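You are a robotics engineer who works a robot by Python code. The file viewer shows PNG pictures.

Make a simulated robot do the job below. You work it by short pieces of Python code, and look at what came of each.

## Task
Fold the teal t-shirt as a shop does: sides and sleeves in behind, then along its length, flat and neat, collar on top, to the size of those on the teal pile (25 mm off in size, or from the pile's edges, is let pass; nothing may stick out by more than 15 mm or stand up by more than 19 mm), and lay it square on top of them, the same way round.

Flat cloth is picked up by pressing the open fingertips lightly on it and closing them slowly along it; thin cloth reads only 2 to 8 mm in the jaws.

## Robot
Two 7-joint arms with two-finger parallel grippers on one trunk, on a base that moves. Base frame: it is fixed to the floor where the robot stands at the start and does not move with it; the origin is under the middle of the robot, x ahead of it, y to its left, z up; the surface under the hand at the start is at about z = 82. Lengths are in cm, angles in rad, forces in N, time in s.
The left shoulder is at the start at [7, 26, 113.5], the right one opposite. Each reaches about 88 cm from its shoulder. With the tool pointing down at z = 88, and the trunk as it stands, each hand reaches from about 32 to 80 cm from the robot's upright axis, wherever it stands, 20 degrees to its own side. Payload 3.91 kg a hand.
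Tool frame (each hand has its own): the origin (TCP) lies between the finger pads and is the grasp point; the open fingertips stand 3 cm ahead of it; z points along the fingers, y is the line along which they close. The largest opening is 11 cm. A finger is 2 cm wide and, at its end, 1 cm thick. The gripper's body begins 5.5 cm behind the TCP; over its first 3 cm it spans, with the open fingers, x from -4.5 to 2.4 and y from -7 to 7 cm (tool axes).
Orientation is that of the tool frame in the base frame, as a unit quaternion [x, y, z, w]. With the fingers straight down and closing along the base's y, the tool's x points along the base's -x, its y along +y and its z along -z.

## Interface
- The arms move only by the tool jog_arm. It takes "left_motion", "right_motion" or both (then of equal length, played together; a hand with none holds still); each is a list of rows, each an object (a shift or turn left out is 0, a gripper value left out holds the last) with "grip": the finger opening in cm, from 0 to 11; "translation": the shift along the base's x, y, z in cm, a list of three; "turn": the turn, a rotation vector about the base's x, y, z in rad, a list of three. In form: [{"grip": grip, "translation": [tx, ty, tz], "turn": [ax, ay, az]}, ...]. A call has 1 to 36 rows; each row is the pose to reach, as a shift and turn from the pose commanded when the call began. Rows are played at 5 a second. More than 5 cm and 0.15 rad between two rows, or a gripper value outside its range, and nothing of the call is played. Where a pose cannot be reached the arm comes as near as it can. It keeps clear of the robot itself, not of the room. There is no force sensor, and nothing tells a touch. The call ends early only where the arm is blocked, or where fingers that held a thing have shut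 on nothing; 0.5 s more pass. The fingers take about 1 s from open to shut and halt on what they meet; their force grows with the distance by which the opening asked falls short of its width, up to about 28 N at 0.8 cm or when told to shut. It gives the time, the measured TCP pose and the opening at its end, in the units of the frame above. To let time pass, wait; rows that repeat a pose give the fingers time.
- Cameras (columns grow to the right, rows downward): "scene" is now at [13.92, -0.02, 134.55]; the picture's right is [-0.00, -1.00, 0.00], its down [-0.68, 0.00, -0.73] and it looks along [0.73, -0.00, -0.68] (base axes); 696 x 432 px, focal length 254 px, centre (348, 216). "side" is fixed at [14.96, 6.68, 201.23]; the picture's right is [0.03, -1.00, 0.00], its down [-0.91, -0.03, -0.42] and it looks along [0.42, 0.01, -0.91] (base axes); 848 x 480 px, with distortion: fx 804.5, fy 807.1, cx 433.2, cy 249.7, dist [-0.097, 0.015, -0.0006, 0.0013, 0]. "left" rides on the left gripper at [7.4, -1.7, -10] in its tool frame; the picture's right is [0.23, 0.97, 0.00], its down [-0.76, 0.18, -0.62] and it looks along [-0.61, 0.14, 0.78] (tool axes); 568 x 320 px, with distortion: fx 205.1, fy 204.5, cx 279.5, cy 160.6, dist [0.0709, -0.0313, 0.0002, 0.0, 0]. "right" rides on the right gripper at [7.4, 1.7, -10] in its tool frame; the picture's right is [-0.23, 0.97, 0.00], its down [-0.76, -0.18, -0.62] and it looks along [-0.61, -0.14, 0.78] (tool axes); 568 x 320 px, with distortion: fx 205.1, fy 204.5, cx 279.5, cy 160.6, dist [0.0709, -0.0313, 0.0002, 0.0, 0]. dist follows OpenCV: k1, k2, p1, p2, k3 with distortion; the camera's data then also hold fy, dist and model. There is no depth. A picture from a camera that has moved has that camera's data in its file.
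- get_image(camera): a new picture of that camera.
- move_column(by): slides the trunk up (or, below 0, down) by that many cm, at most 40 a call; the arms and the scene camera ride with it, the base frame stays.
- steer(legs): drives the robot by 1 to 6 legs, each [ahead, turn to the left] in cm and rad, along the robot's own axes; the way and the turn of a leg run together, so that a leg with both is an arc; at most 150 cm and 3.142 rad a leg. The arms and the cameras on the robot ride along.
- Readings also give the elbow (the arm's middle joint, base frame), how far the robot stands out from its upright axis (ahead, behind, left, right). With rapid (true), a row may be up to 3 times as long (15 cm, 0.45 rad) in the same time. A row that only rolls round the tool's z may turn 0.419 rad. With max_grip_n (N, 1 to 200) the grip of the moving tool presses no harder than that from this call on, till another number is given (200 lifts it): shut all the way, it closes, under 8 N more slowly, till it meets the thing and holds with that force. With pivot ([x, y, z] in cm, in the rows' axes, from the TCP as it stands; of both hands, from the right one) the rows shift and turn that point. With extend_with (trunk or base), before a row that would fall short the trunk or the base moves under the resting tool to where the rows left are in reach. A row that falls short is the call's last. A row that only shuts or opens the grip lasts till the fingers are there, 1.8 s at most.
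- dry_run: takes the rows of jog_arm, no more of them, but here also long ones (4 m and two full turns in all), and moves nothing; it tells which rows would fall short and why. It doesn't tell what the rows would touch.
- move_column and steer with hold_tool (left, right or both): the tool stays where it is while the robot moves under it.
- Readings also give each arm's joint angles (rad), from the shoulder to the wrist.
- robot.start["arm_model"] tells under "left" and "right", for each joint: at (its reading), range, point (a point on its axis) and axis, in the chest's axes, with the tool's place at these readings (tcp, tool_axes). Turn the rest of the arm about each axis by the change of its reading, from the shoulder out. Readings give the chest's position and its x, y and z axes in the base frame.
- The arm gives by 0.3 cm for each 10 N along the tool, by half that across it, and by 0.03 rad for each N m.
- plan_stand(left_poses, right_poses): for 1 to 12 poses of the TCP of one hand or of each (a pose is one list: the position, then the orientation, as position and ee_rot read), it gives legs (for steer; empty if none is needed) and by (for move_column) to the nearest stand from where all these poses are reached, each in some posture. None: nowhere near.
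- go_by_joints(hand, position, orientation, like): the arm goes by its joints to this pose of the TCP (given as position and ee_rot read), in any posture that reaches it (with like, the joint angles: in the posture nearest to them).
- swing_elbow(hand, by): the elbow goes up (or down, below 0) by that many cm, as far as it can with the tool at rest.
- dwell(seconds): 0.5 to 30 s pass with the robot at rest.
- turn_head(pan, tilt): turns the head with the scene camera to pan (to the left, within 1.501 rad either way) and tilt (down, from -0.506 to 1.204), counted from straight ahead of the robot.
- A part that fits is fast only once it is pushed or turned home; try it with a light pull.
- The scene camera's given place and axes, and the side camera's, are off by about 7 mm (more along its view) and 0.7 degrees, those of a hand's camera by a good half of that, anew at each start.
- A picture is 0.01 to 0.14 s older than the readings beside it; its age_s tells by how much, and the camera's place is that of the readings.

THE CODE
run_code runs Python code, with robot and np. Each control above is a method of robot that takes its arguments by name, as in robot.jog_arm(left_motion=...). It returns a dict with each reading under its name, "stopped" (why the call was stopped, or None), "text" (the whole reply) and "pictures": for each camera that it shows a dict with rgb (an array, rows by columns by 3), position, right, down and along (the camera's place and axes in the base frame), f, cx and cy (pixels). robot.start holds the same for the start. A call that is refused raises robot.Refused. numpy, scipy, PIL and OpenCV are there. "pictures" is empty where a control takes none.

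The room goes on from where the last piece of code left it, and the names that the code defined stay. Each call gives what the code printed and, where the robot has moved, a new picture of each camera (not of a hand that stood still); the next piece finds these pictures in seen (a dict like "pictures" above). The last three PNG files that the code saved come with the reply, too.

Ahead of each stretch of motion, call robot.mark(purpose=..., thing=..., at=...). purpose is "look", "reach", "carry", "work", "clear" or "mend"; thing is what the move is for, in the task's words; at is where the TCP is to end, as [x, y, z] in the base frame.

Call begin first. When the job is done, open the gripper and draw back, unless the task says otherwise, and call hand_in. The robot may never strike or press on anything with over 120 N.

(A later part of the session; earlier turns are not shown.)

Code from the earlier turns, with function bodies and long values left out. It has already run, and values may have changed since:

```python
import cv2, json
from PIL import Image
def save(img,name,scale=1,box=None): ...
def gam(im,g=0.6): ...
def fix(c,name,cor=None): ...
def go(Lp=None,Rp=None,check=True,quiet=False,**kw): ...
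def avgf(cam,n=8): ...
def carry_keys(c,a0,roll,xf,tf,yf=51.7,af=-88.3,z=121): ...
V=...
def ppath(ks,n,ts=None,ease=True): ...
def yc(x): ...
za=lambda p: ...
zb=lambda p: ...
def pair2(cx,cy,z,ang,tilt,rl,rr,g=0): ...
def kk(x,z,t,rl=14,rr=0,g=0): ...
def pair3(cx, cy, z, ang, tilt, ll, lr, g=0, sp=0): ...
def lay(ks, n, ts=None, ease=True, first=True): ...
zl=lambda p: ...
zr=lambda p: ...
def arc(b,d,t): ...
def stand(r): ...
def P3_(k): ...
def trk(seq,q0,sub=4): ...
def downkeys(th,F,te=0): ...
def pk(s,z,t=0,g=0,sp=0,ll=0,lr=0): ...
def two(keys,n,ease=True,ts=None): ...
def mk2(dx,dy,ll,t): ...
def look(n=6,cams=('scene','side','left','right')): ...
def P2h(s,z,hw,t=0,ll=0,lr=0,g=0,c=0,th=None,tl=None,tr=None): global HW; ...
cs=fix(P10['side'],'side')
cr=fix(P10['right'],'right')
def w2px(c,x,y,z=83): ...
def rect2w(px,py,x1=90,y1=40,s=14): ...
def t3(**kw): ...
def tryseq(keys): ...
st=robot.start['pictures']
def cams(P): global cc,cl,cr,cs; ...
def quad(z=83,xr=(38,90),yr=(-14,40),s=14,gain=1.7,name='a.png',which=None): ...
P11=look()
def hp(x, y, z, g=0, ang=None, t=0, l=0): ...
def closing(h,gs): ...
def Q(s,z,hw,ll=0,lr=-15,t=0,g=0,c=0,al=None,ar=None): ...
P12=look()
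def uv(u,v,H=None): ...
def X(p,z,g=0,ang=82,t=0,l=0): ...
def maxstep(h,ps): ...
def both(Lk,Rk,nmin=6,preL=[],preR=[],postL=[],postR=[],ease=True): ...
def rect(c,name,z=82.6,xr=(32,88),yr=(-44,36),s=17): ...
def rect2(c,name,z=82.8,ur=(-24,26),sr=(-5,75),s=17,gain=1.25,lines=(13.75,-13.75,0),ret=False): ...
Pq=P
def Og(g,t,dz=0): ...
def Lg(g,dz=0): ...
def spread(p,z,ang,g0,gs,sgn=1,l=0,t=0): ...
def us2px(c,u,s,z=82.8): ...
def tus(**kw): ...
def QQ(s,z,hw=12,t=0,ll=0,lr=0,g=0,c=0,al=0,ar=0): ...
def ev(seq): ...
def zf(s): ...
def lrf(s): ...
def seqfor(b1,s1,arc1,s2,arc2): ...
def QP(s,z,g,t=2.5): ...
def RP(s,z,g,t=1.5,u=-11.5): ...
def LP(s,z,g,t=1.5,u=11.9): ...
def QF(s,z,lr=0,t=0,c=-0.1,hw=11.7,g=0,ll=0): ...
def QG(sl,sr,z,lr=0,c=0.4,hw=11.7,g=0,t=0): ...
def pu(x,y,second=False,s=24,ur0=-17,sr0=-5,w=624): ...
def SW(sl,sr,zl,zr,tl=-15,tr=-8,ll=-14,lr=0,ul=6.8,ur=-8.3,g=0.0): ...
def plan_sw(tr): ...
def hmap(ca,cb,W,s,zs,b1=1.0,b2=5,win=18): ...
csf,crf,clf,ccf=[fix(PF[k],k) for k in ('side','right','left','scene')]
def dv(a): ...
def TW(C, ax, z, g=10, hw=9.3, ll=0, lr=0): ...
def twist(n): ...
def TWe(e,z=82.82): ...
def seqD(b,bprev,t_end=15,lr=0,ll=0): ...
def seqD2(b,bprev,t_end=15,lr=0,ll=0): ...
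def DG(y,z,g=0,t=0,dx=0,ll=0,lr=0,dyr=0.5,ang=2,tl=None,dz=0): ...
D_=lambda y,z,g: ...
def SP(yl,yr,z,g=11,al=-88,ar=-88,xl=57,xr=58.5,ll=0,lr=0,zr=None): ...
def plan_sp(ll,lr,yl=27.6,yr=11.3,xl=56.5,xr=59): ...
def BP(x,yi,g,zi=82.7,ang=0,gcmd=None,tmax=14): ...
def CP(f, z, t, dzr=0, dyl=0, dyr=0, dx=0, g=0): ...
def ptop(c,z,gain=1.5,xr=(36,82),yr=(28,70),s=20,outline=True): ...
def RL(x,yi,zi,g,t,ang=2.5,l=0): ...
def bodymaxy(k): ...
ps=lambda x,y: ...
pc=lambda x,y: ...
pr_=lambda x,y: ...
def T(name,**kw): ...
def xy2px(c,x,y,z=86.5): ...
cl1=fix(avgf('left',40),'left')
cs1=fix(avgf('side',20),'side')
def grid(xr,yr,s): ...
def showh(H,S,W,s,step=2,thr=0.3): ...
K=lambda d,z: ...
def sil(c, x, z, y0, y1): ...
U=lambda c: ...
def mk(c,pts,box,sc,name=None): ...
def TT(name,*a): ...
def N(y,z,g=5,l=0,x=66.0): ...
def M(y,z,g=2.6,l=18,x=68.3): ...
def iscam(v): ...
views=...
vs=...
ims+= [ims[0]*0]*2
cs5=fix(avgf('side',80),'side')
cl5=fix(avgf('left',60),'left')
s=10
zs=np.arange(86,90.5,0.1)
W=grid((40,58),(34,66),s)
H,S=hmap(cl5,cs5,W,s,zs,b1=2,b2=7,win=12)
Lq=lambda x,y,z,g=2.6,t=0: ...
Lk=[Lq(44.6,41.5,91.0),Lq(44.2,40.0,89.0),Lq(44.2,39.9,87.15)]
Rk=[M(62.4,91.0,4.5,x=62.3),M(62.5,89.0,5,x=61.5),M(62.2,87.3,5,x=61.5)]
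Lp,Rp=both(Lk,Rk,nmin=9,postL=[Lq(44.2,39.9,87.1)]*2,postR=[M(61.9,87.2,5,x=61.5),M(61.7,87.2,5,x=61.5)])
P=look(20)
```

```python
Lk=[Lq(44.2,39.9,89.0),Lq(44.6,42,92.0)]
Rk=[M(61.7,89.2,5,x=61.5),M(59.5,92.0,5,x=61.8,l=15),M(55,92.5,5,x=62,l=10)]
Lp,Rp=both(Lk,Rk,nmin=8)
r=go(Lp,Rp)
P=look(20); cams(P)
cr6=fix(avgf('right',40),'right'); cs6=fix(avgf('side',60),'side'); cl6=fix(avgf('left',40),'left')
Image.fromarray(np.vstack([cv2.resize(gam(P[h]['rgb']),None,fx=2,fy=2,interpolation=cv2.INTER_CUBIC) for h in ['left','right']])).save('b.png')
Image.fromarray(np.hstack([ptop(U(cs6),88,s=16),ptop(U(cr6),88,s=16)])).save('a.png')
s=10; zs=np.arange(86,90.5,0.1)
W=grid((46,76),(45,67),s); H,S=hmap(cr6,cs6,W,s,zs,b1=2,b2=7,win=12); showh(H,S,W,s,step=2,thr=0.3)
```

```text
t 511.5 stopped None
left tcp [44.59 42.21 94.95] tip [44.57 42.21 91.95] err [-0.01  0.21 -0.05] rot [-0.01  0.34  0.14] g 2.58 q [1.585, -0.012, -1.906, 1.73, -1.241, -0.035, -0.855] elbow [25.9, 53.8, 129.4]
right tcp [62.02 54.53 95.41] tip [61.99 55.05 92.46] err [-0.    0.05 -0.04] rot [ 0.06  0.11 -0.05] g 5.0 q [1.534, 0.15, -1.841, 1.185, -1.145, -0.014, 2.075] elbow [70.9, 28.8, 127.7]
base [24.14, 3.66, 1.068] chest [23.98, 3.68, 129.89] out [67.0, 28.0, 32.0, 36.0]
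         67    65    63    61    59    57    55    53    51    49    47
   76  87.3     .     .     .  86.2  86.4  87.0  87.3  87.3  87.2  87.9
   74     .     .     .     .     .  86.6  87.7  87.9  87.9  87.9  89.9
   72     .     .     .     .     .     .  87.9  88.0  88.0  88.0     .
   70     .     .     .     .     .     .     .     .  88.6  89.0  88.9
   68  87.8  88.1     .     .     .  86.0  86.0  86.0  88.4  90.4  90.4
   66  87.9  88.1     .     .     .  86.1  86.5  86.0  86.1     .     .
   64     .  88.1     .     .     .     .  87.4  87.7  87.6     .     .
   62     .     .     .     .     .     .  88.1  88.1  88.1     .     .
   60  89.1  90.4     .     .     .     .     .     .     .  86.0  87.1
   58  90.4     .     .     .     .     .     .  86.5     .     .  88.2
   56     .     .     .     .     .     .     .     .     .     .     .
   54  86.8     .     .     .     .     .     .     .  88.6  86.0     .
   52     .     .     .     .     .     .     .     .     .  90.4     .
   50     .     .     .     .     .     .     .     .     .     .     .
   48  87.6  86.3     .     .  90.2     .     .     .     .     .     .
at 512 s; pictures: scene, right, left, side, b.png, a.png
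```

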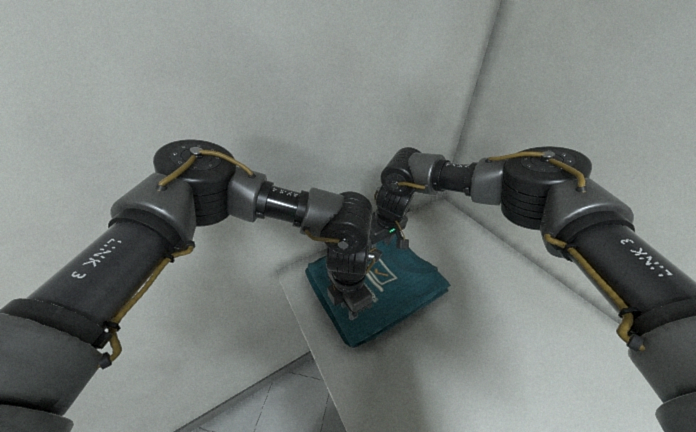

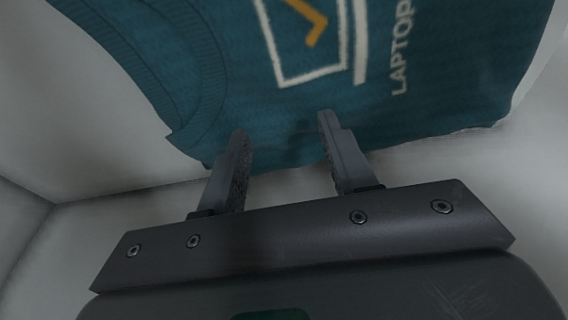

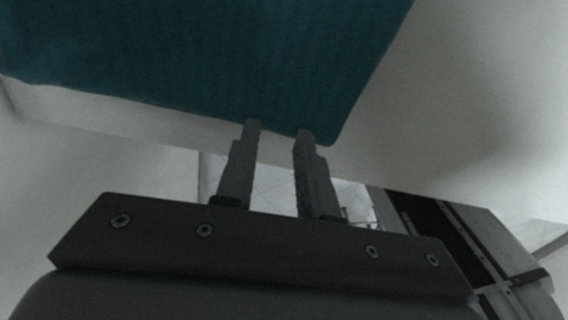

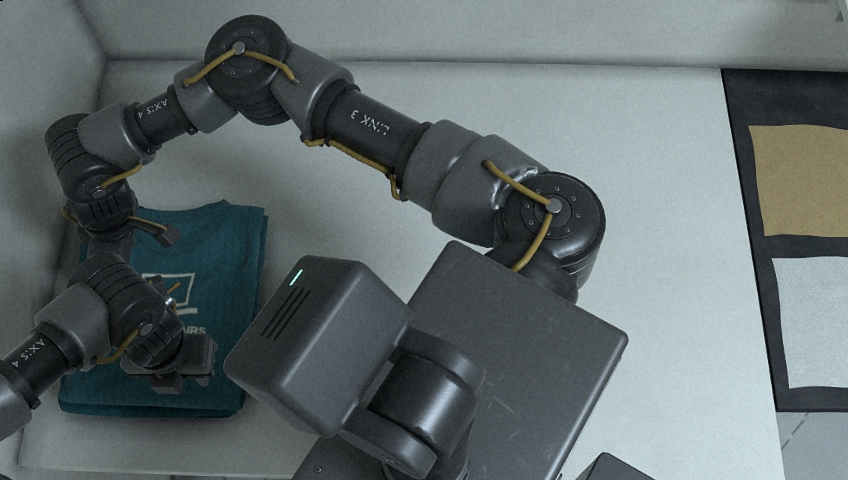

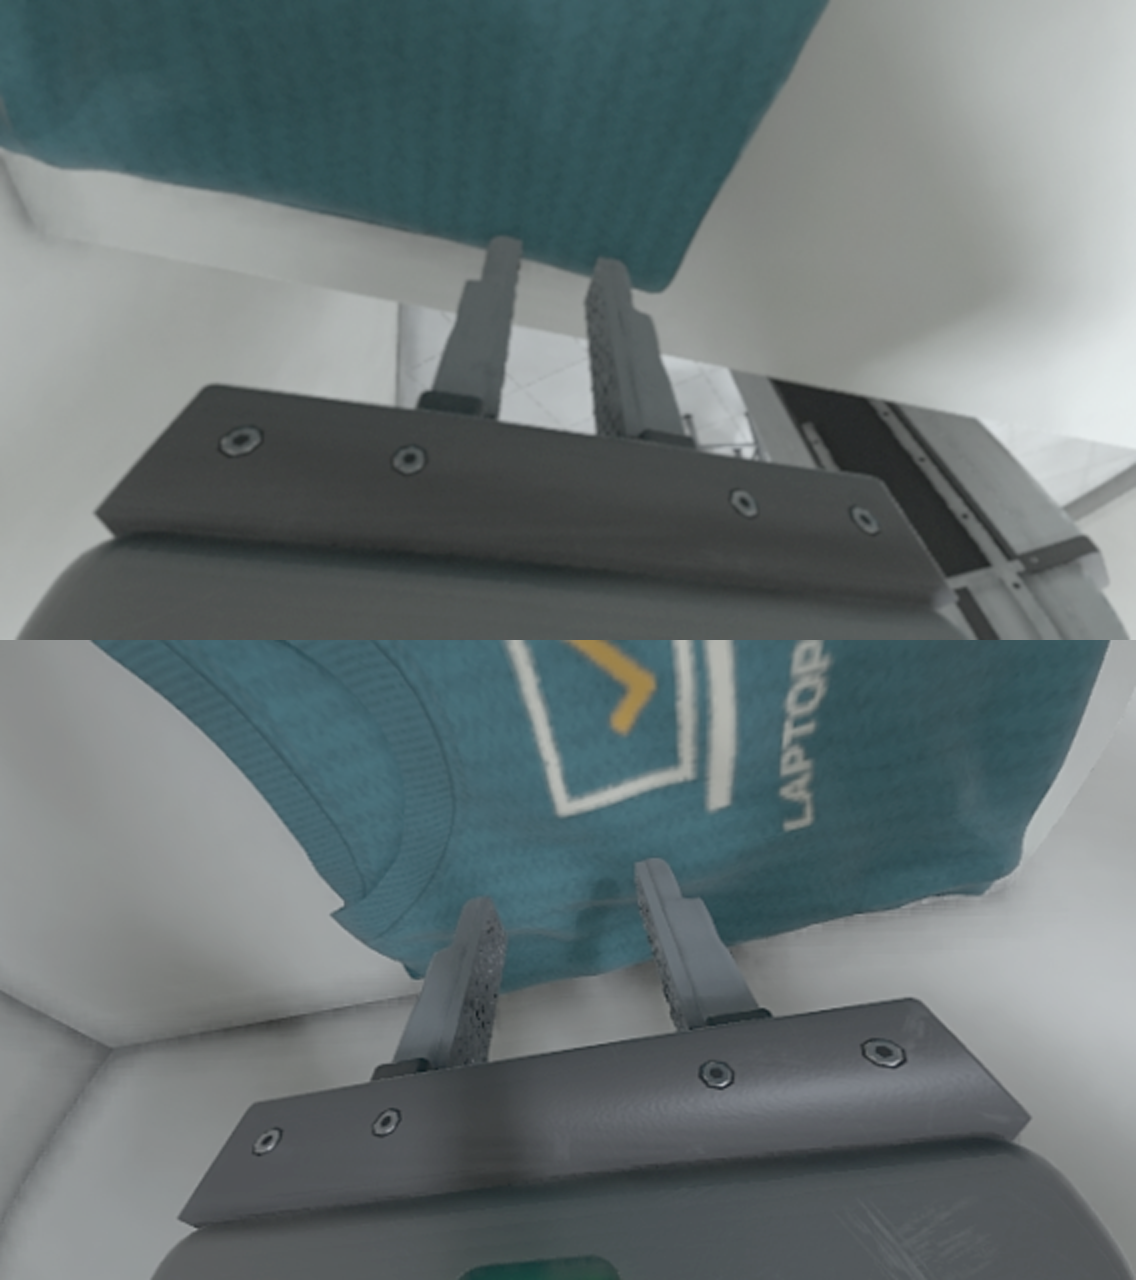

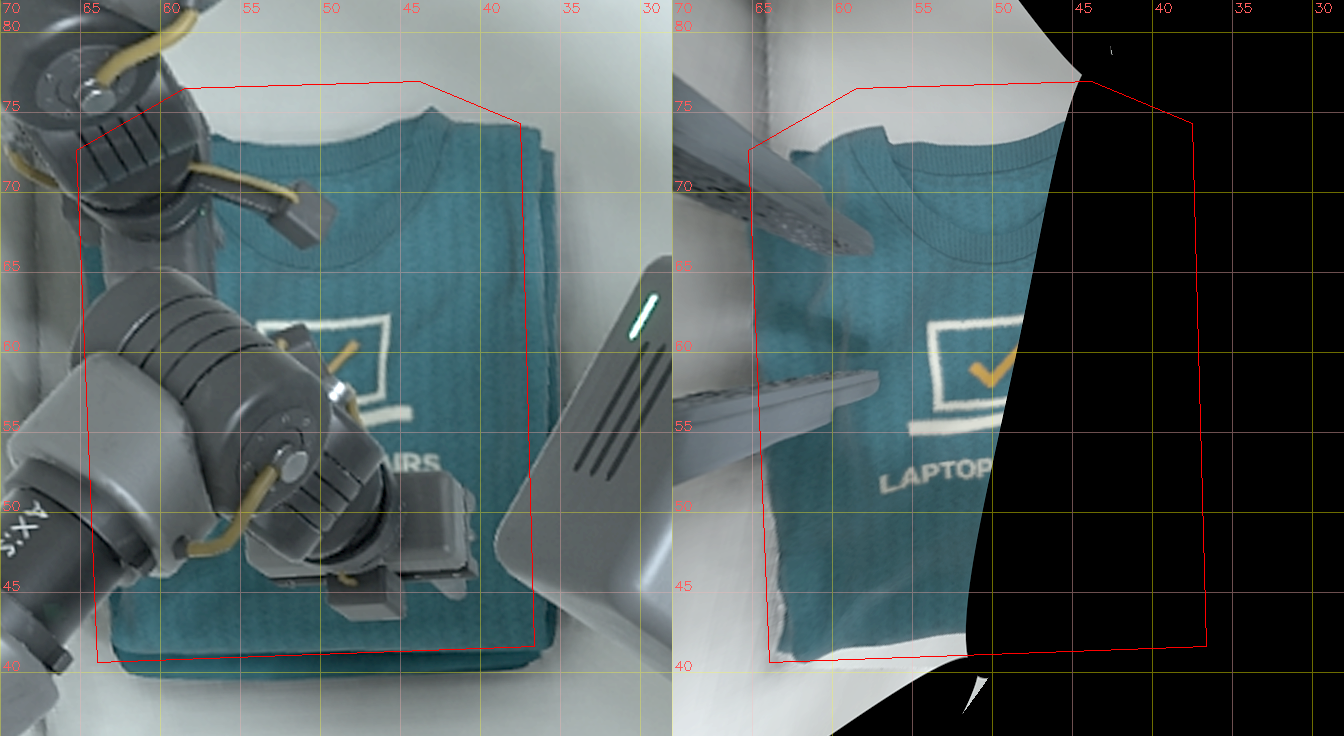

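```python
m=lambda y,z,x=62,l=12: M(y,z,5,l=l,x=x)
_,Rp=both(None,[m(58.3,90.0),m(58.6,88.4),m(58.5,87.0)],nmin=7,postR=[m(58.2,86.9),m(58.0,86.9)])
r=go(None,Rp)
Rk=[m(58.0,89.0),m(55,92.5,64,10),m(46,95,66.5,4)]
Lk=[Lq(44.6,43,92.0),Lq(44.7,50,92.0,3.5,3),Lq(44.8,56.5,90.8,4,4)]
Lp,Rp=both(Lk,Rk,nmin=11)
r=go(Lp,Rp)
P=look(20); cams(P)
cr7=fix(avgf('right',40),'right'); cs7=fix(avgf('side',60),'side'); cl7=fix(avgf('left',40),'left')
Image.fromarray(np.vstack([cv2.resize(gam(P[h]['rgb']),None,fx=2,fy=2,interpolation=cv2.INTER_CUBIC) for h in ['left','right']])).save('b.png')
Image.fromarray(np.hstack([ptop(U(cs7),88,s=16),ptop(U(cr7),88,s=16)])).save('a.png')
W=grid((40,58),(35,67),s); H,S=hmap(cl6,cl7,W,s,zs,win=12); showh(H,S,W,s,step=2,thr=0.3)
```

```text
t 513.7 stopped None
left tcp [44.58 42.17 94.95] tip [44.56 42.17 91.95] err [-0.02  0.17 -0.05] rot [-0.01  0.34  0.14] g 2.58 q [1.585, -0.012, -1.906, 1.73, -1.241, -0.035, -0.855] elbow [25.9, 53.8, 129.4]
right tcp [62.05 57.46 89.94] tip [62.02 58.09 87.01] err [0.02 0.08 0.11] rot [ 0.1  -0.04  0.27] g 5.0 q [1.431, 0.054, -1.887, 0.929, -1.03, 0.002, 1.936] elbow [67.5, 30.3, 123.7]
base [24.15, 3.66, 1.068] chest [23.99, 3.64, 129.89] out [70.0, 28.0, 32.0, 33.0]
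t 516.3 stopped None
left tcp [44.8  56.42 93.77] tip [44.78 56.62 90.78] err [-0.01  0.13 -0.02] rot [-0.1   0.14  0.03] g 3.98 q [1.609, 0.065, -2.025, 1.368, -1.155, 0.061, -1.269] elbow [23.3, 55.4, 129.8]
right tcp [66.57 45.76 97.92] tip [66.57 45.98 94.93] err [ 0.06 -0.03 -0.07] rot [ 0.3  -0.16  0.01] g 5.0 q [1.62, 0.365, -1.861, 1.517, -1.241, 0.016, 2.175] elbow [77.2, 23.7, 130.6]
base [24.14, 3.66, 1.068] chest [24.04, 3.6, 129.7] out [63.0, 28.0, 33.0, 44.0]
         67    65    63    61    59    57    55    53    51    49    47    45    43    41    39    37
   58     .     .     .     .     .     .     .     .     .     .     .     .     .     .     .     .
   56     .     .     .     .     .     .     .     .     .     .     .     .     .     .     .     .
   54     .     .     .     .     .     .     .     .     .     .     .     .     .     .     .     .
   52     .     .     .     .     .     .     .     .     .     .  89.2     .     .     .     .     .
   50     .     .     .     .     .     .     .     .     .     .  90.3  89.2  87.8  87.8  86.1  86.2
   48     .     .     .     .     .     .     .     .  87.3  87.4  87.6  87.8  87.8  87.8  88.1  88.6
   46     .     .     .  88.4     .     .  87.4  87.2  87.3  87.4  87.6  87.8  87.9  88.0  88.3  88.5
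   44     .     .     .  88.3  88.4  88.0  87.5  87.3  87.4  87.6  87.7  87.9  88.0  88.2  86.5  88.3
   42     .     .     .     .  88.0  88.0  87.6     .     .  86.0  87.8  86.2  88.0  86.7     .  88.1
at 516 s; pictures: scene, right, left, side, b.png, a.png
```

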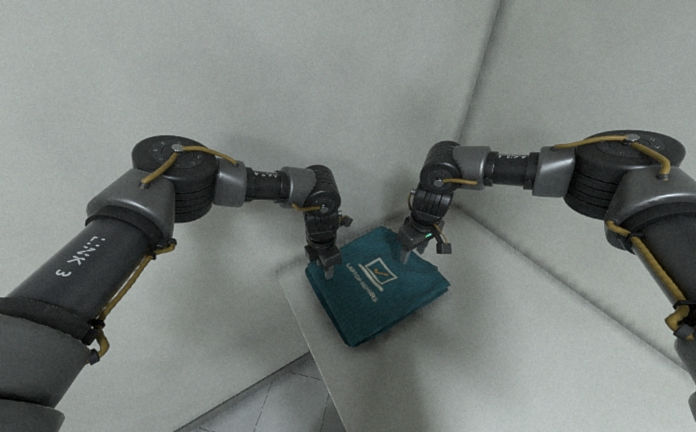

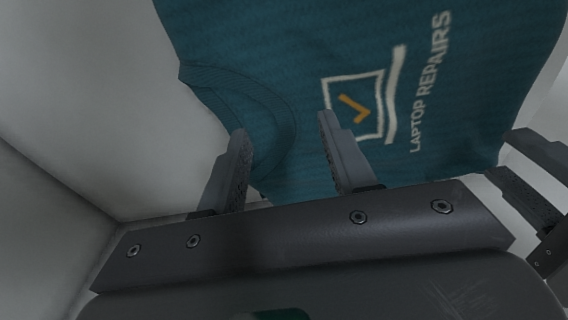

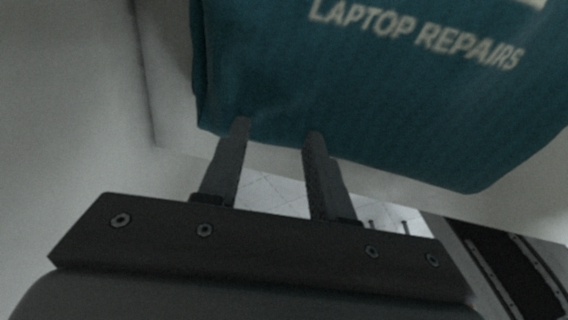

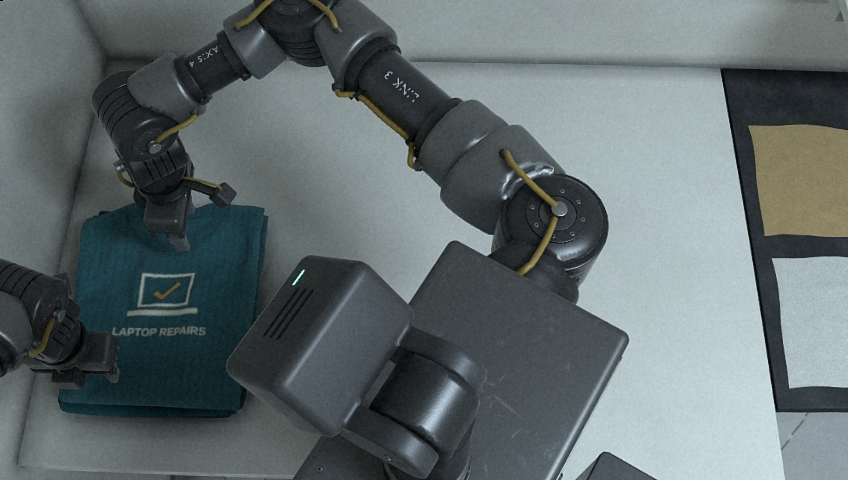

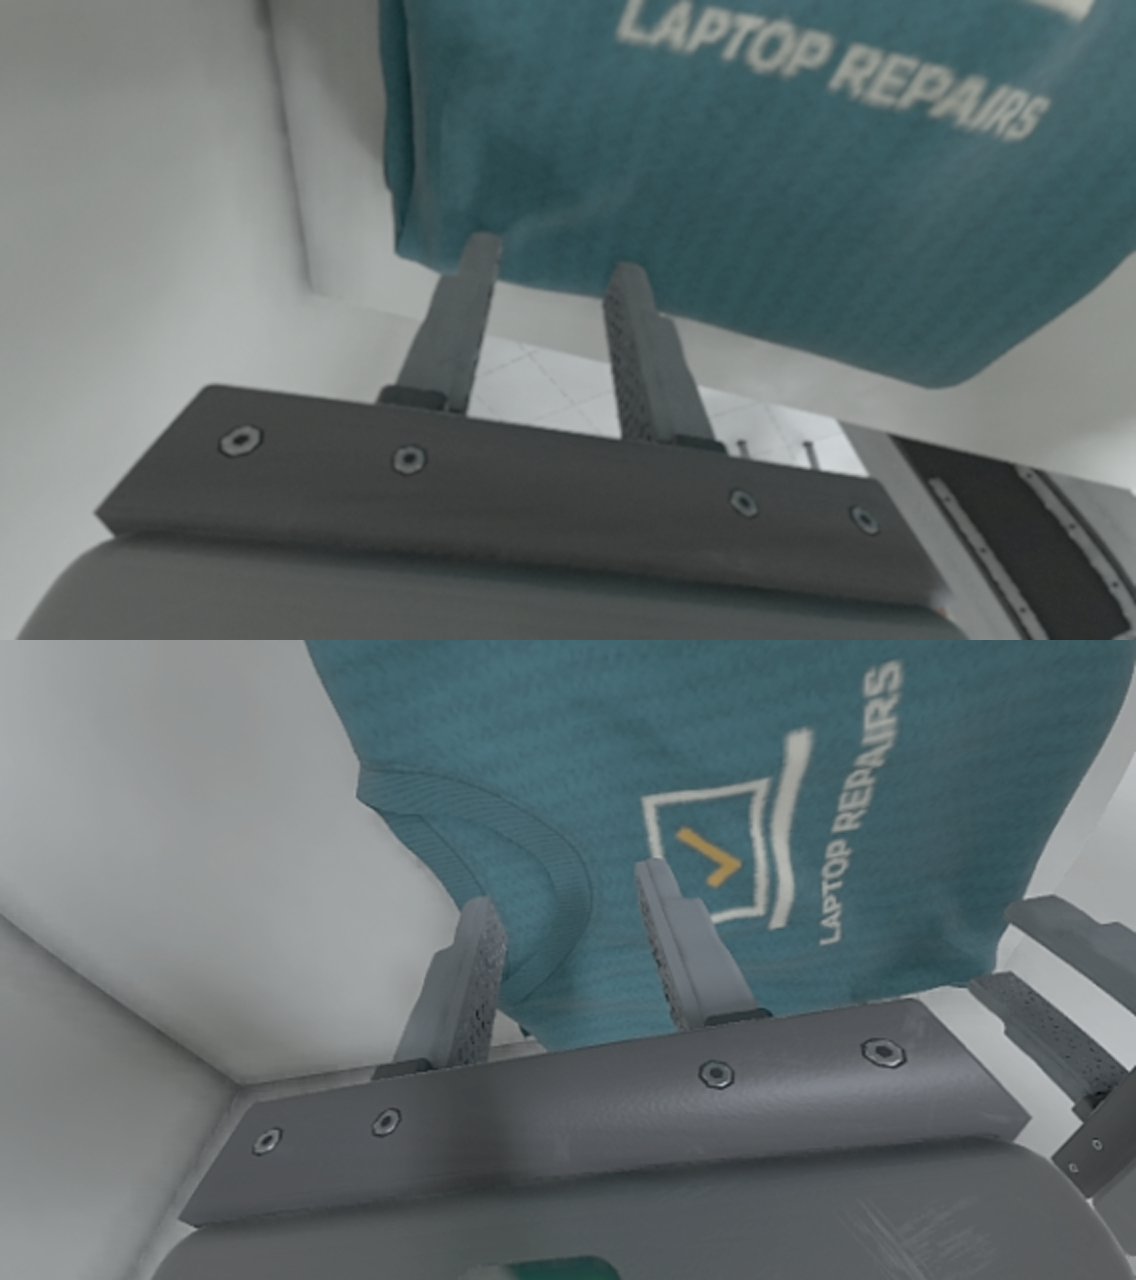

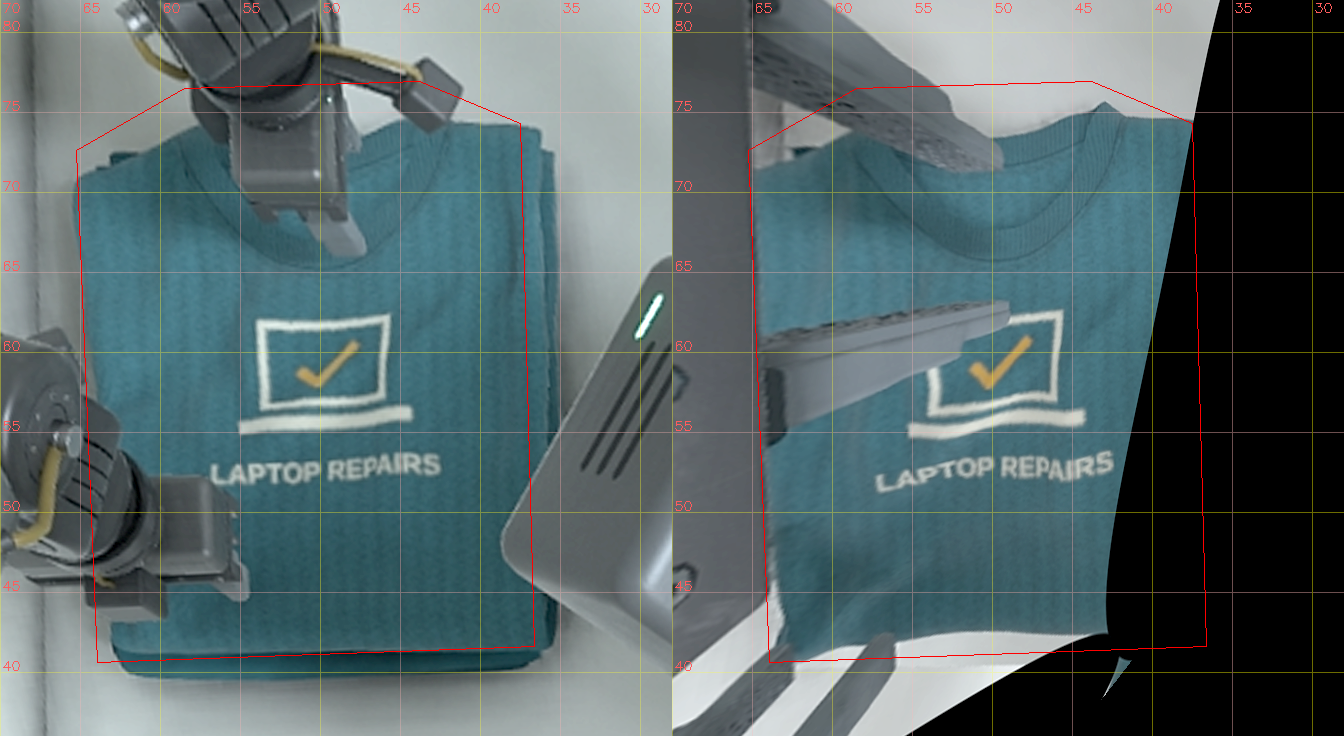

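```python
W=grid((40,77),(35,67),s); H,S=hmap(cr7,cs7,W,s,zs,b1=2,b2=7,win=12); showh(H,S,W,s,step=2,thr=0.3)
W2=grid((40,58),(35,67),s); H2,S2=hmap(cl7,cs7,W2,s,zs,b1=2,b2=7,win=12); showh(H2,S2,W2,s,step=2,thr=0.3)
print('L',[(x,round(float(sil(cs7,x,87.5,63,67.5)),2)) for x in (70.5,70,69,68,67,66,65,64,63)])
print('R',[(x,round(float(sil(cs7,x,85.6,38,33)),2)) for x in (72,70,68,66,64,62,60,58,44,43)])
cc7=fix(avgf('scene',40),'scene')
Image.fromarray(mk(cs7,[],(45,185,290,425),4.5)).save('b.png')
save(gam(U(cc7)['rgb']),'c.png',6,(290,205,470,360))
```

```text
67    65    63    61    59    57    55    53    51    49    47    45    43    41    39    37
   77  86.0  86.0     .     .     .     .     .     .     .  86.0  86.0     .     .  86.0  86.2     .
   75  86.0  86.0  86.6  87.7     .     .     .     .     .     .  86.0  86.0  86.0  86.0  88.5     .
   73  86.5  86.8  87.0  87.9  87.9     .     .     .     .     .  86.0  86.2  86.6  87.7     .     .
   71  86.2  86.4  88.2  88.1  88.0  87.8     .  90.4     .     .  86.1  86.3  86.9  88.0     .     .
   69  86.0  86.2  88.3  88.1  88.1  87.7  86.9  86.0     .     .  86.7  86.9  87.2  87.7  88.5     .
   67  88.5  88.7  86.4  88.1  88.1  88.0  86.9  86.8  86.9  87.0  86.5  87.1  87.4  87.4  87.2  90.4
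   65  88.5  88.8  89.0  88.3  88.3  88.2  87.9  87.2  87.0  87.0  87.2  87.4  87.5  87.4  87.2  89.2
   63  88.5  88.8  89.0  86.0  86.0  88.2  87.8  87.5  87.2  87.4  87.5  87.5  87.7  87.6  87.1  89.3
   61     .  88.7  88.8     .     .     .     .     .  87.6  87.5  87.5  87.8  88.1  88.5  86.0  90.1
   59     .     .     .     .     .     .     .  88.2  87.8  87.7  87.8  88.1  88.1     .  88.2     .
   57     .     .  87.4     .     .     .  88.3  88.4  88.2  87.8  87.8  88.2  88.3     .     .     .
   55  90.0  87.3  87.9  90.2  88.9  88.8  88.3  88.5  88.2  87.7  87.9  88.3     .     .     .     .
   53  87.3     .     .  89.2     .  88.6  88.3  87.9  87.7  87.8  88.0  88.4     .     .     .     .
   51  88.7     .     .  87.5  87.6  88.2  88.2  87.7  87.7  87.8  88.0  88.3     .     .     .     .
   49  88.9  86.6  86.9     .     .  88.0  88.1  87.6  87.6  87.7  87.9  88.1     .     .     .     .
   47     .     .  86.6  86.8     .     .  86.6  87.5  87.5  87.5  87.6  87.9     .     .     .     .
   45     .     .     .     .     .  90.4  86.7  87.4  87.5  87.5  87.7  87.8     .     .     .     .
   43     .  88.6     .     .  89.9  88.3  88.3  88.1  88.0  88.0  88.0  87.6     .     .     .     .
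   41  88.8     .     .  87.0     .  86.2  86.4  86.3  88.1  86.4  86.4     .     .     .     .     .
         67    65    63    61    59    57    55    53    51    49    47    45    43    41    39    37
   58     .     .     .     .     .     .     .     .     .     .     .  89.4  89.4     .     .     .
   56     .     .     .     .     .     .  87.1  86.4  86.0  86.0     .     .  89.9  90.4     .     .
   54     .     .     .     .     .  87.9  88.2  87.7  86.5  86.0     .     .     .     .     .     .
   52     .     .     .     .     .     .  88.8  88.3  87.7  87.7  88.2  88.8  87.7  87.6     .     .
   50     .     .     .     .     .     .  89.1  89.0  87.6  87.6  87.8  88.8  87.7  87.7     .     .
   48     .     .     .     .     .     .  87.4  87.4  87.4  87.4  87.5  87.7  87.7  89.7  89.8     .
   46     .     .     .     .     .     .  87.2  87.2  87.2  87.3  87.5  87.7  87.8  89.8  89.8     .
   44  86.0  88.5     .     .     .  88.5  88.4  87.0  87.3  88.7  88.8  88.9  88.9  89.0  89.1  86.2
   42  88.5  88.5  90.4     .     .  88.7  88.7     .  88.2  88.4  88.7  88.7  89.0  89.1  90.4  90.4
L [(70.5, 65.68), (70, 65.76), (69, 65.72), (68, 65.64), (67, 65.42), (66, 65.22), (65, 65.1), (64, 65.04), (63, 65.02)]
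R [(72, 35.98), (70, 35.82), (68, 35.84), (66, 35.74), (64, 35.96), (62, 36.04), (60, 35.86), (58, 34.64), (44, 35.82), (43, 35.9)]
at 516 s; pictures: b.png, c.png
```

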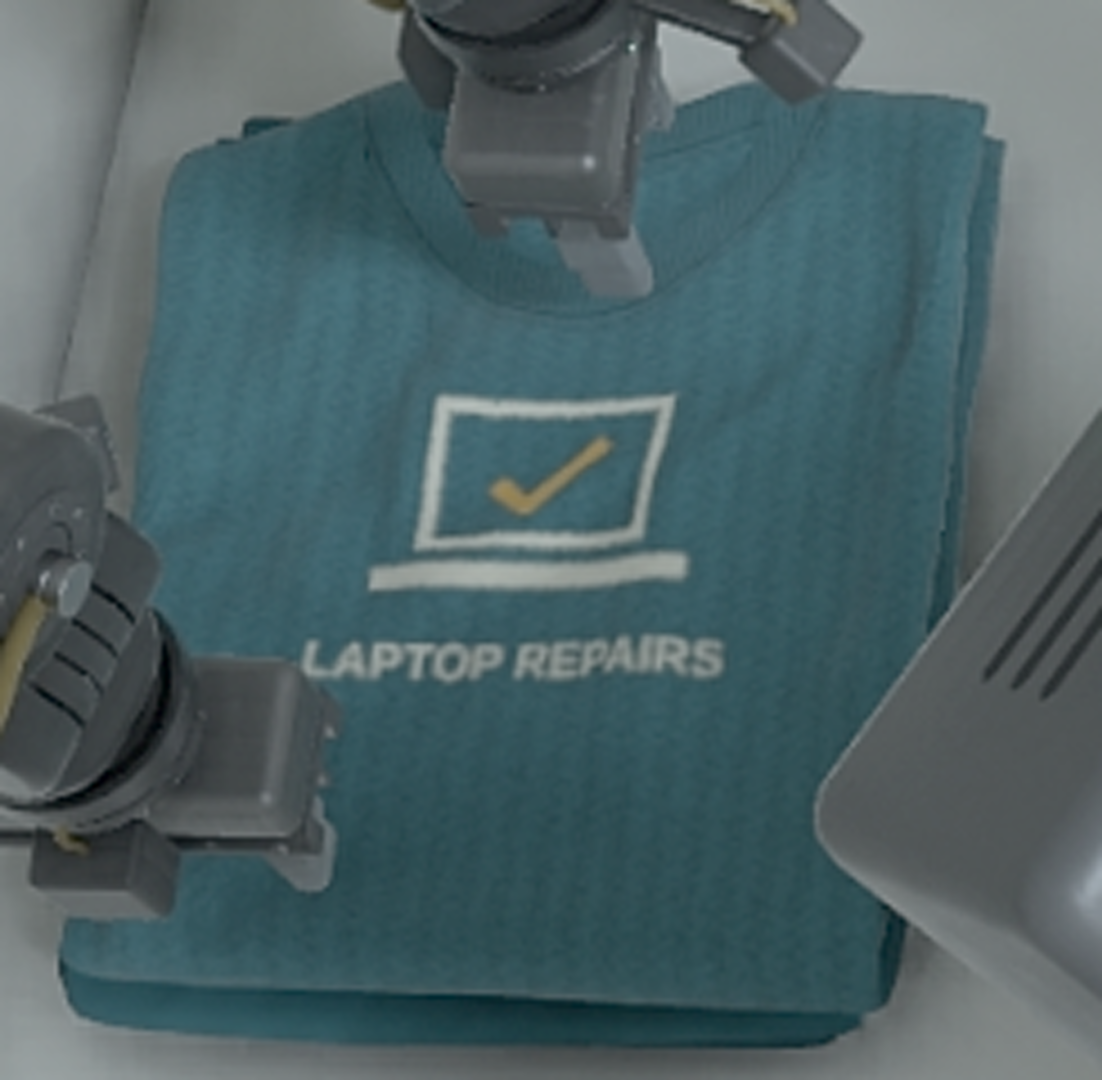

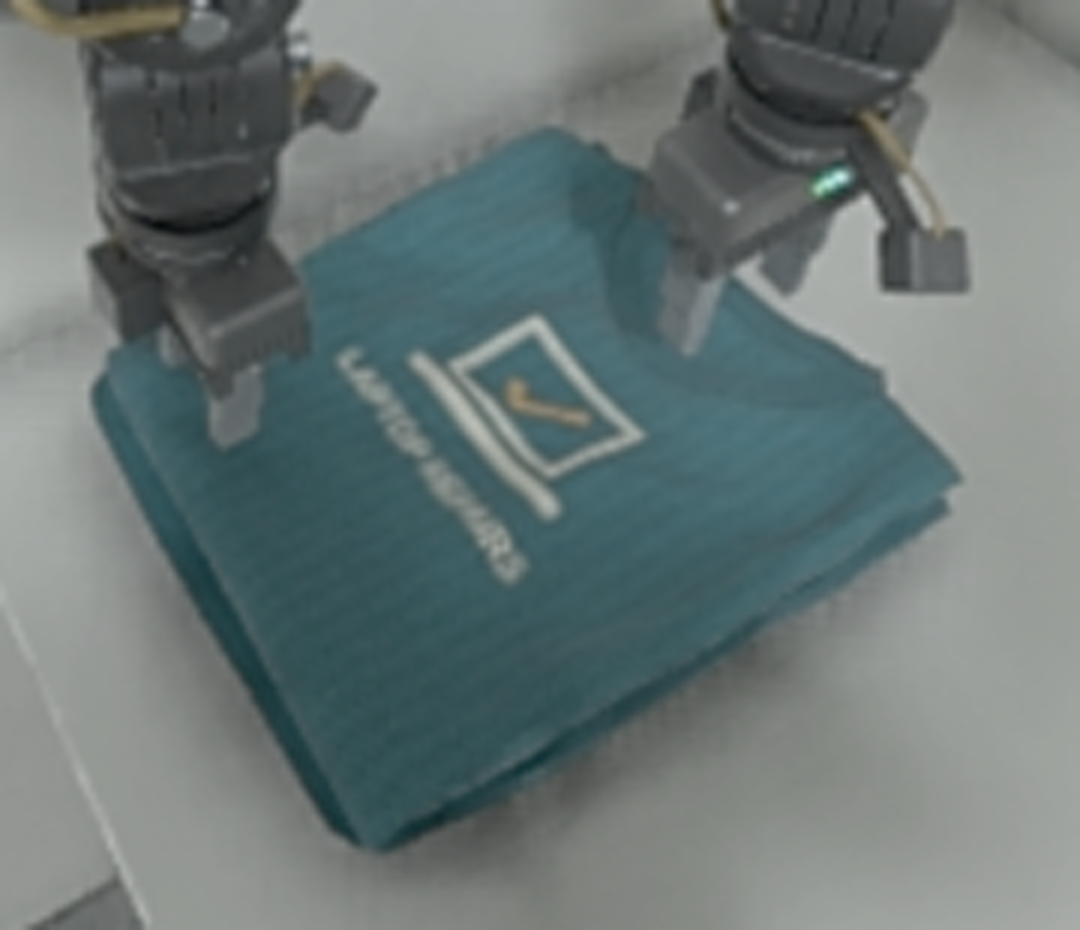

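```python
robot.mark(purpose='work',thing='teal t-shirt: draw the left shoulder in, pat the fold',at=[69,57.2,89.9])
m=lambda y,z,x=69,l=14,g=2.6: M(y,z,g,l=l,x=x)
Rk=[m(54,93,68.3,10,3.3),m(58.8,90.0),m(59.0,88.3),m(58.9,87.1)]
Lk=[Lq(44.8,58.0,89.8,2.4,4),Lq(44.8,58.2,88.6,2.2,4),Lq(44.8,58.2,87.6,2.2,4)]
Lp,Rp=both(Lk,Rk,nmin=11,postL=[Lq(44.8,58.2,87.45,2.2,4)]*4,postR=[m(58.6,87.0),m(58.25,87.0),m(57.9,87.0),m(57.7,87.0)])
r=go(Lp,Rp)
P=look(20); cams(P)
Image.fromarray(np.vstack([cv2.resize(gam(P[h]['rgb']),None,fx=2,fy=2,interpolation=cv2.INTER_CUBIC) for h in ['left','right']])).save('b.png')
Image.fromarray(np.hstack([ptop(cs,88,s=16),ptop(cr,88,s=16)])).save('a.png')
```

```text
t 519.7 stopped None
left tcp [44.8  58.16 90.42] tip [44.78 58.36 87.43] err [-0.01  0.17 -0.02] rot [-0.22  0.14  0.03] g 2.14 q [1.546, 0.047, -2.068, 1.246, -1.103, 0.066, -1.354] elbow [23.8, 55.0, 127.4]
right tcp [69.08 56.95 89.93] tip [69.04 57.69 87.02] err [ 0.05 -0.02  0.02] rot [0.31 0.17 0.13] g 2.58 q [1.45, 0.155, -1.95, 0.904, -0.939, 0.082, 1.847] elbow [70.9, 28.4, 124.1]
base [24.14, 3.66, 1.068] chest [24.0, 3.62, 129.76] out [72.0, 28.0, 33.0, 37.0]
at 520 s; pictures: scene, right, left, side, b.png, a.png
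```

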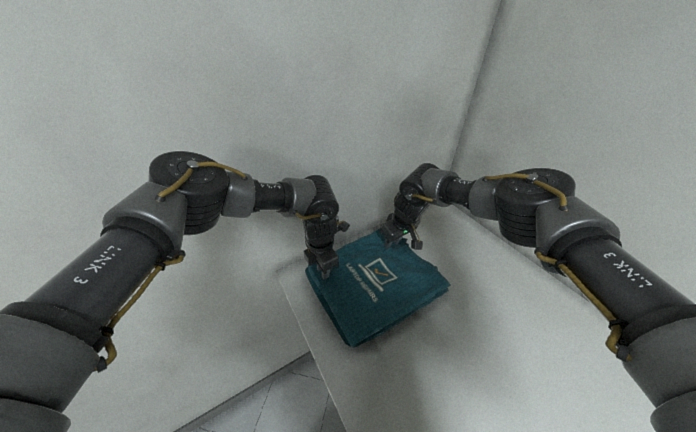

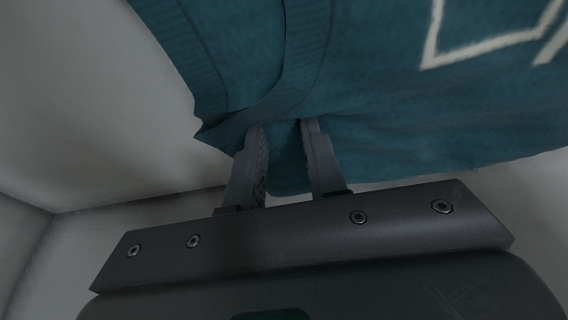

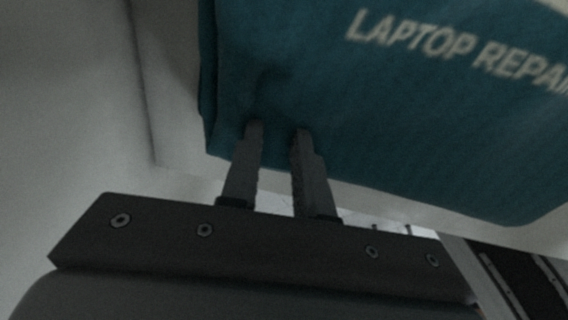

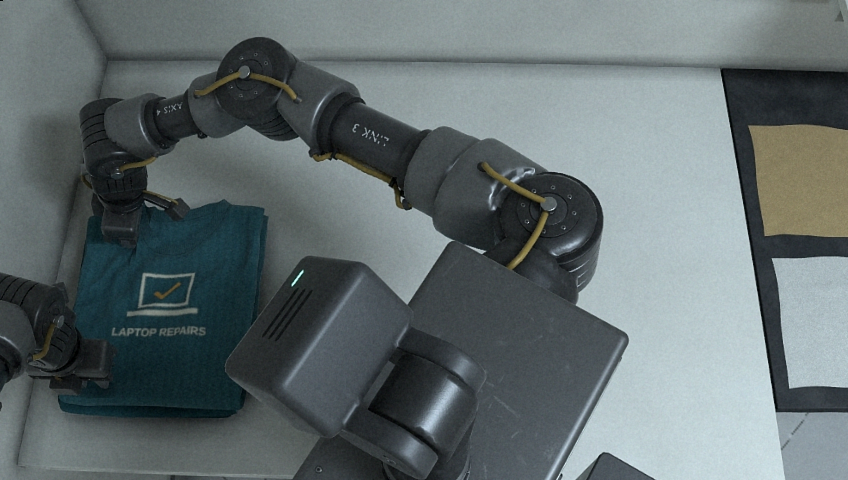

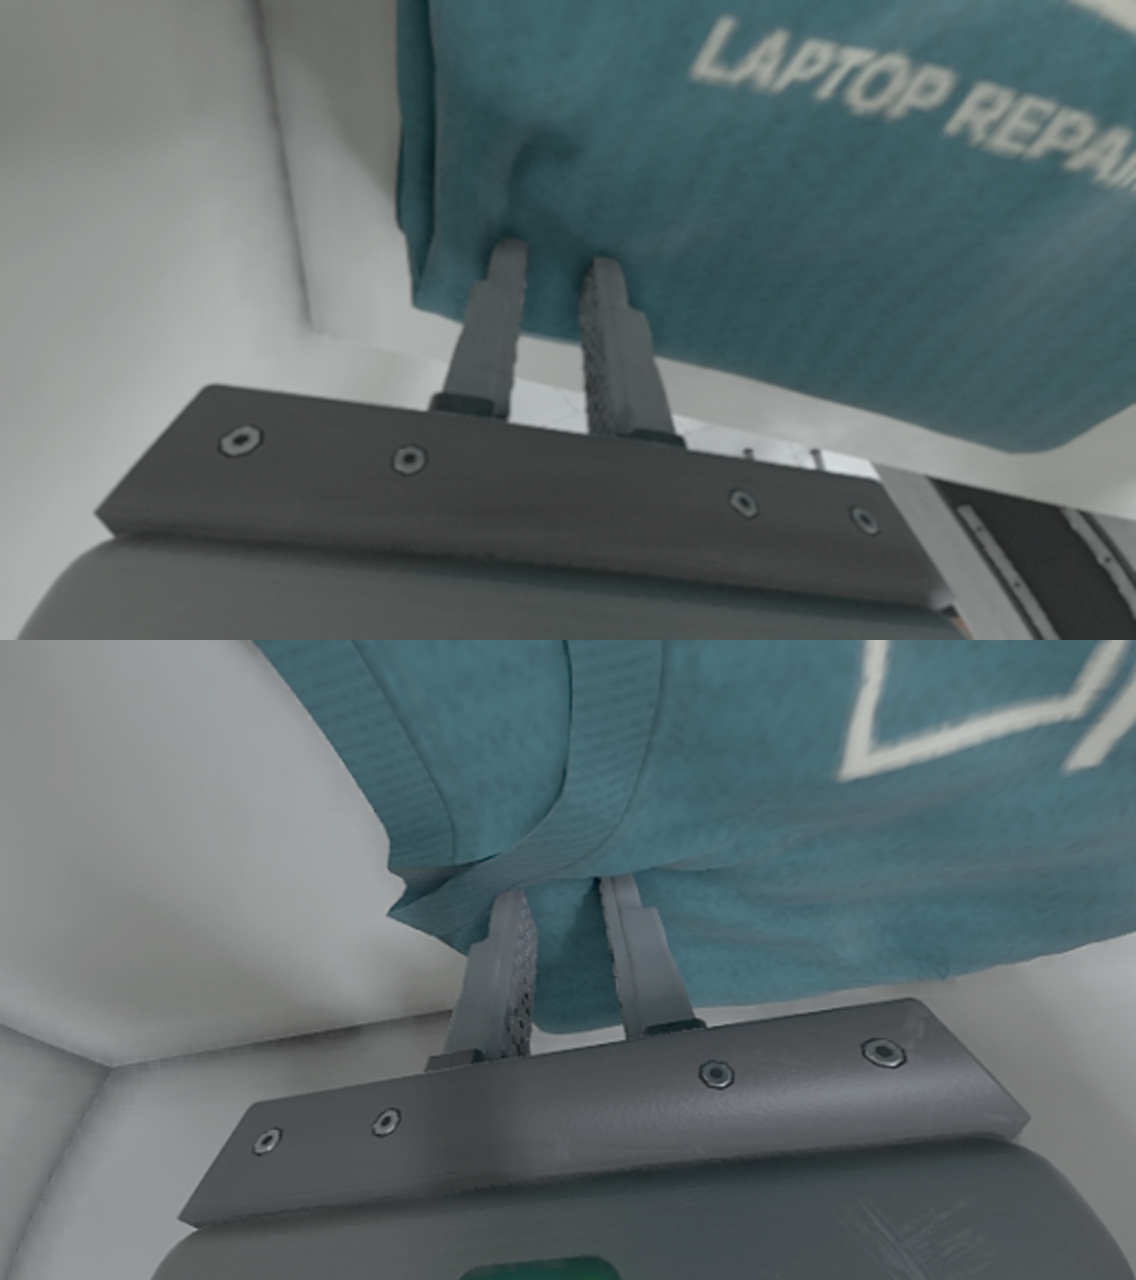

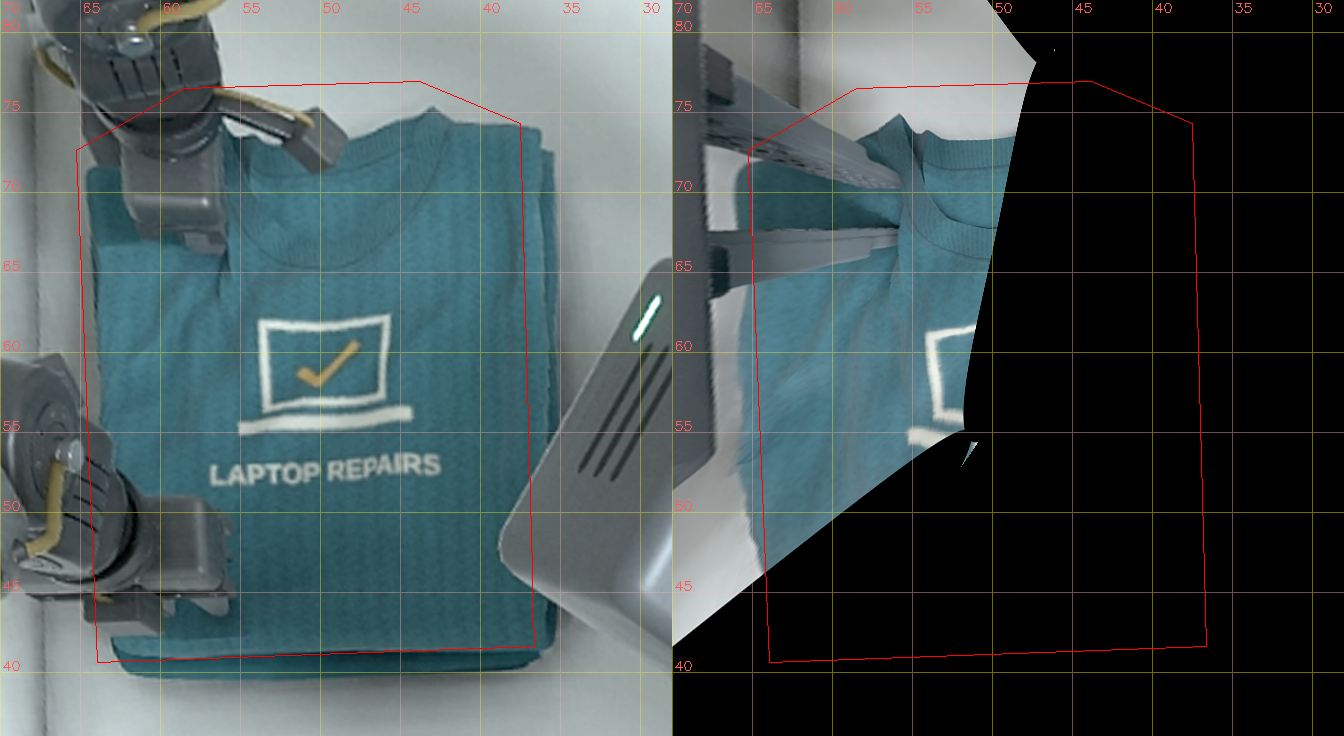

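```python
robot.mark(purpose='clear',thing='teal t-shirt on the pile',at=[68,45.8,98])
Rk=[m(57.7,88.2),m(57.6,90.0),m(54.5,93.3,68.8,10),m(46,95,68.5,4)]
Lk=[Lq(44.8,58.2,88.4,2.2,4),Lq(44.8,58.2,90.0,2.2,4),Lq(47.5,57.8,92.5,2.2,4)]
Lp,Rp=both(Lk,Rk,nmin=12)
r=go(Lp,Rp)
P=look(20); cams(P)
cr8=fix(avgf('right',40),'right'); cs8=fix(avgf('side',60),'side'); cl8=fix(avgf('left',40),'left')
Image.fromarray(np.vstack([cv2.resize(gam(P[h]['rgb']),None,fx=2,fy=2,interpolation=cv2.INTER_CUBIC) for h in ['left','right']])).save('b.png')
Image.fromarray(np.hstack([ptop(U(cs8),88,s=16),ptop(U(cr8),88,s=16)])).save('a.png')
W=grid((40,77),(35,67),s); H,S=hmap(cr8,cs8,W,s,zs,b1=2,b2=7,win=12); showh(H,S,W,s,step=2,thr=0.3)
print('L',[(x,round(float(sil(cs8,x,87.5,63,67.5)),2)) for x in (70.5,70,69,68,67,66,65,64,63)])
```

```text
t 522.6 stopped None
left tcp [47.53 57.7  95.48] tip [47.51 57.9  92.49] err [ 0.02  0.11 -0.01] rot [-0.22  0.14  0.03] g 2.14 q [1.611, -0.01, -2.035, 1.203, -1.164, 0.136, -1.347] elbow [25.8, 53.9, 130.8]
right tcp [68.56 45.8  98.  ] tip [68.55 46.03 95.01] err [0.05 0.01 0.01] rot [ 0.38 -0.08  0.09] g 2.58 q [1.588, 0.389, -1.84, 1.464, -1.248, 0.003, 2.098] elbow [77.8, 23.1, 130.5]
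base [24.14, 3.66, 1.068] chest [24.03, 3.61, 130.68] out [66.0, 28.0, 33.0, 45.0]
         67    65    63    61    59    57    55    53    51    49    47    45    43    41    39    37
   77     .     .     .     .  89.6  86.7     .     .     .     .  86.0  86.0  86.0  86.0  86.2     .
   75     .     .  87.6     .     .  87.0     .     .     .     .  86.0  86.0  86.0  86.2  89.4     .
   73  86.6  86.9  87.2  86.6  87.5  87.0     .     .     .     .  86.0  86.2  86.8  87.7     .     .
   71     .  86.0  86.4  88.0  88.0  87.8  87.6     .     .  86.0  86.2  86.6  87.1  87.6     .  90.4
   69  88.8  88.9  86.3  88.2  88.0  88.1  87.8  87.6  86.3  86.3  86.8  87.1  87.3  87.2  90.0  90.4
   67  88.6     .     .  88.4     .     .     .     .     .  86.7  87.1  87.3  87.4  87.2  86.6  88.6
   65  87.0  87.4  88.1     .     .     .     .     .     .  87.2  87.4  87.5  87.5  87.2  86.2  88.2
   63  87.0  87.9  87.9     .     .     .  88.1  88.2  87.8  87.5  87.5  87.6  87.8  87.9  86.0  88.4
   61     .     .  87.5  88.6  88.6  88.2  88.4  88.3  87.8  87.6  87.6  87.8  88.1  88.3  86.0     .
   59  89.3     .  89.3  88.4  88.5  88.3  88.4  88.3  87.9  87.8  87.8  88.1  88.1     .  86.6     .
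   57     .     .     .     .     .  88.5  88.2  88.3  88.3  87.8  87.8  88.2     .     .     .     .
   55     .  88.6  88.7     .     .  88.6  88.2  88.4  88.2  87.7  87.9  88.3     .     .     .     .
   53  88.1  88.4  88.4  88.6     .  88.6  88.2  87.9  87.7  87.8  88.0  88.4  88.3     .     .     .
   51  89.8     .     .  88.9  89.0  88.4  88.2  87.7  87.7  87.8  88.0  88.3     .  90.4     .     .
   49     .     .  86.1     .     .     .  87.8  87.7  87.6  87.7  87.9  88.2  88.8  90.4     .     .
   47     .     .     .  88.3  88.3  88.1  87.7  87.5  87.4  87.5  87.6  87.8     .     .     .     .
   45     .  88.0  87.9  88.0  88.3  88.0  87.6  87.5  87.5  87.6  86.8     .     .     .     .     .
   43  86.7  87.8  87.9     .  88.5  88.4  88.2  87.9  87.9  87.7  86.5  86.0     .     .     .     .
   41  87.4  87.6     .     .     .  88.5  88.4  86.0  86.0     .     .     .  86.0     .     .     .
L [(70.5, 65.42), (70, 65.42), (69, 65.26), (68, 65.1), (67, 64.88), (66, 64.7), (65, 64.62), (64, 64.68), (63, 64.68)]
at 523 s; pictures: scene, right, left, side, b.png, a.png
```

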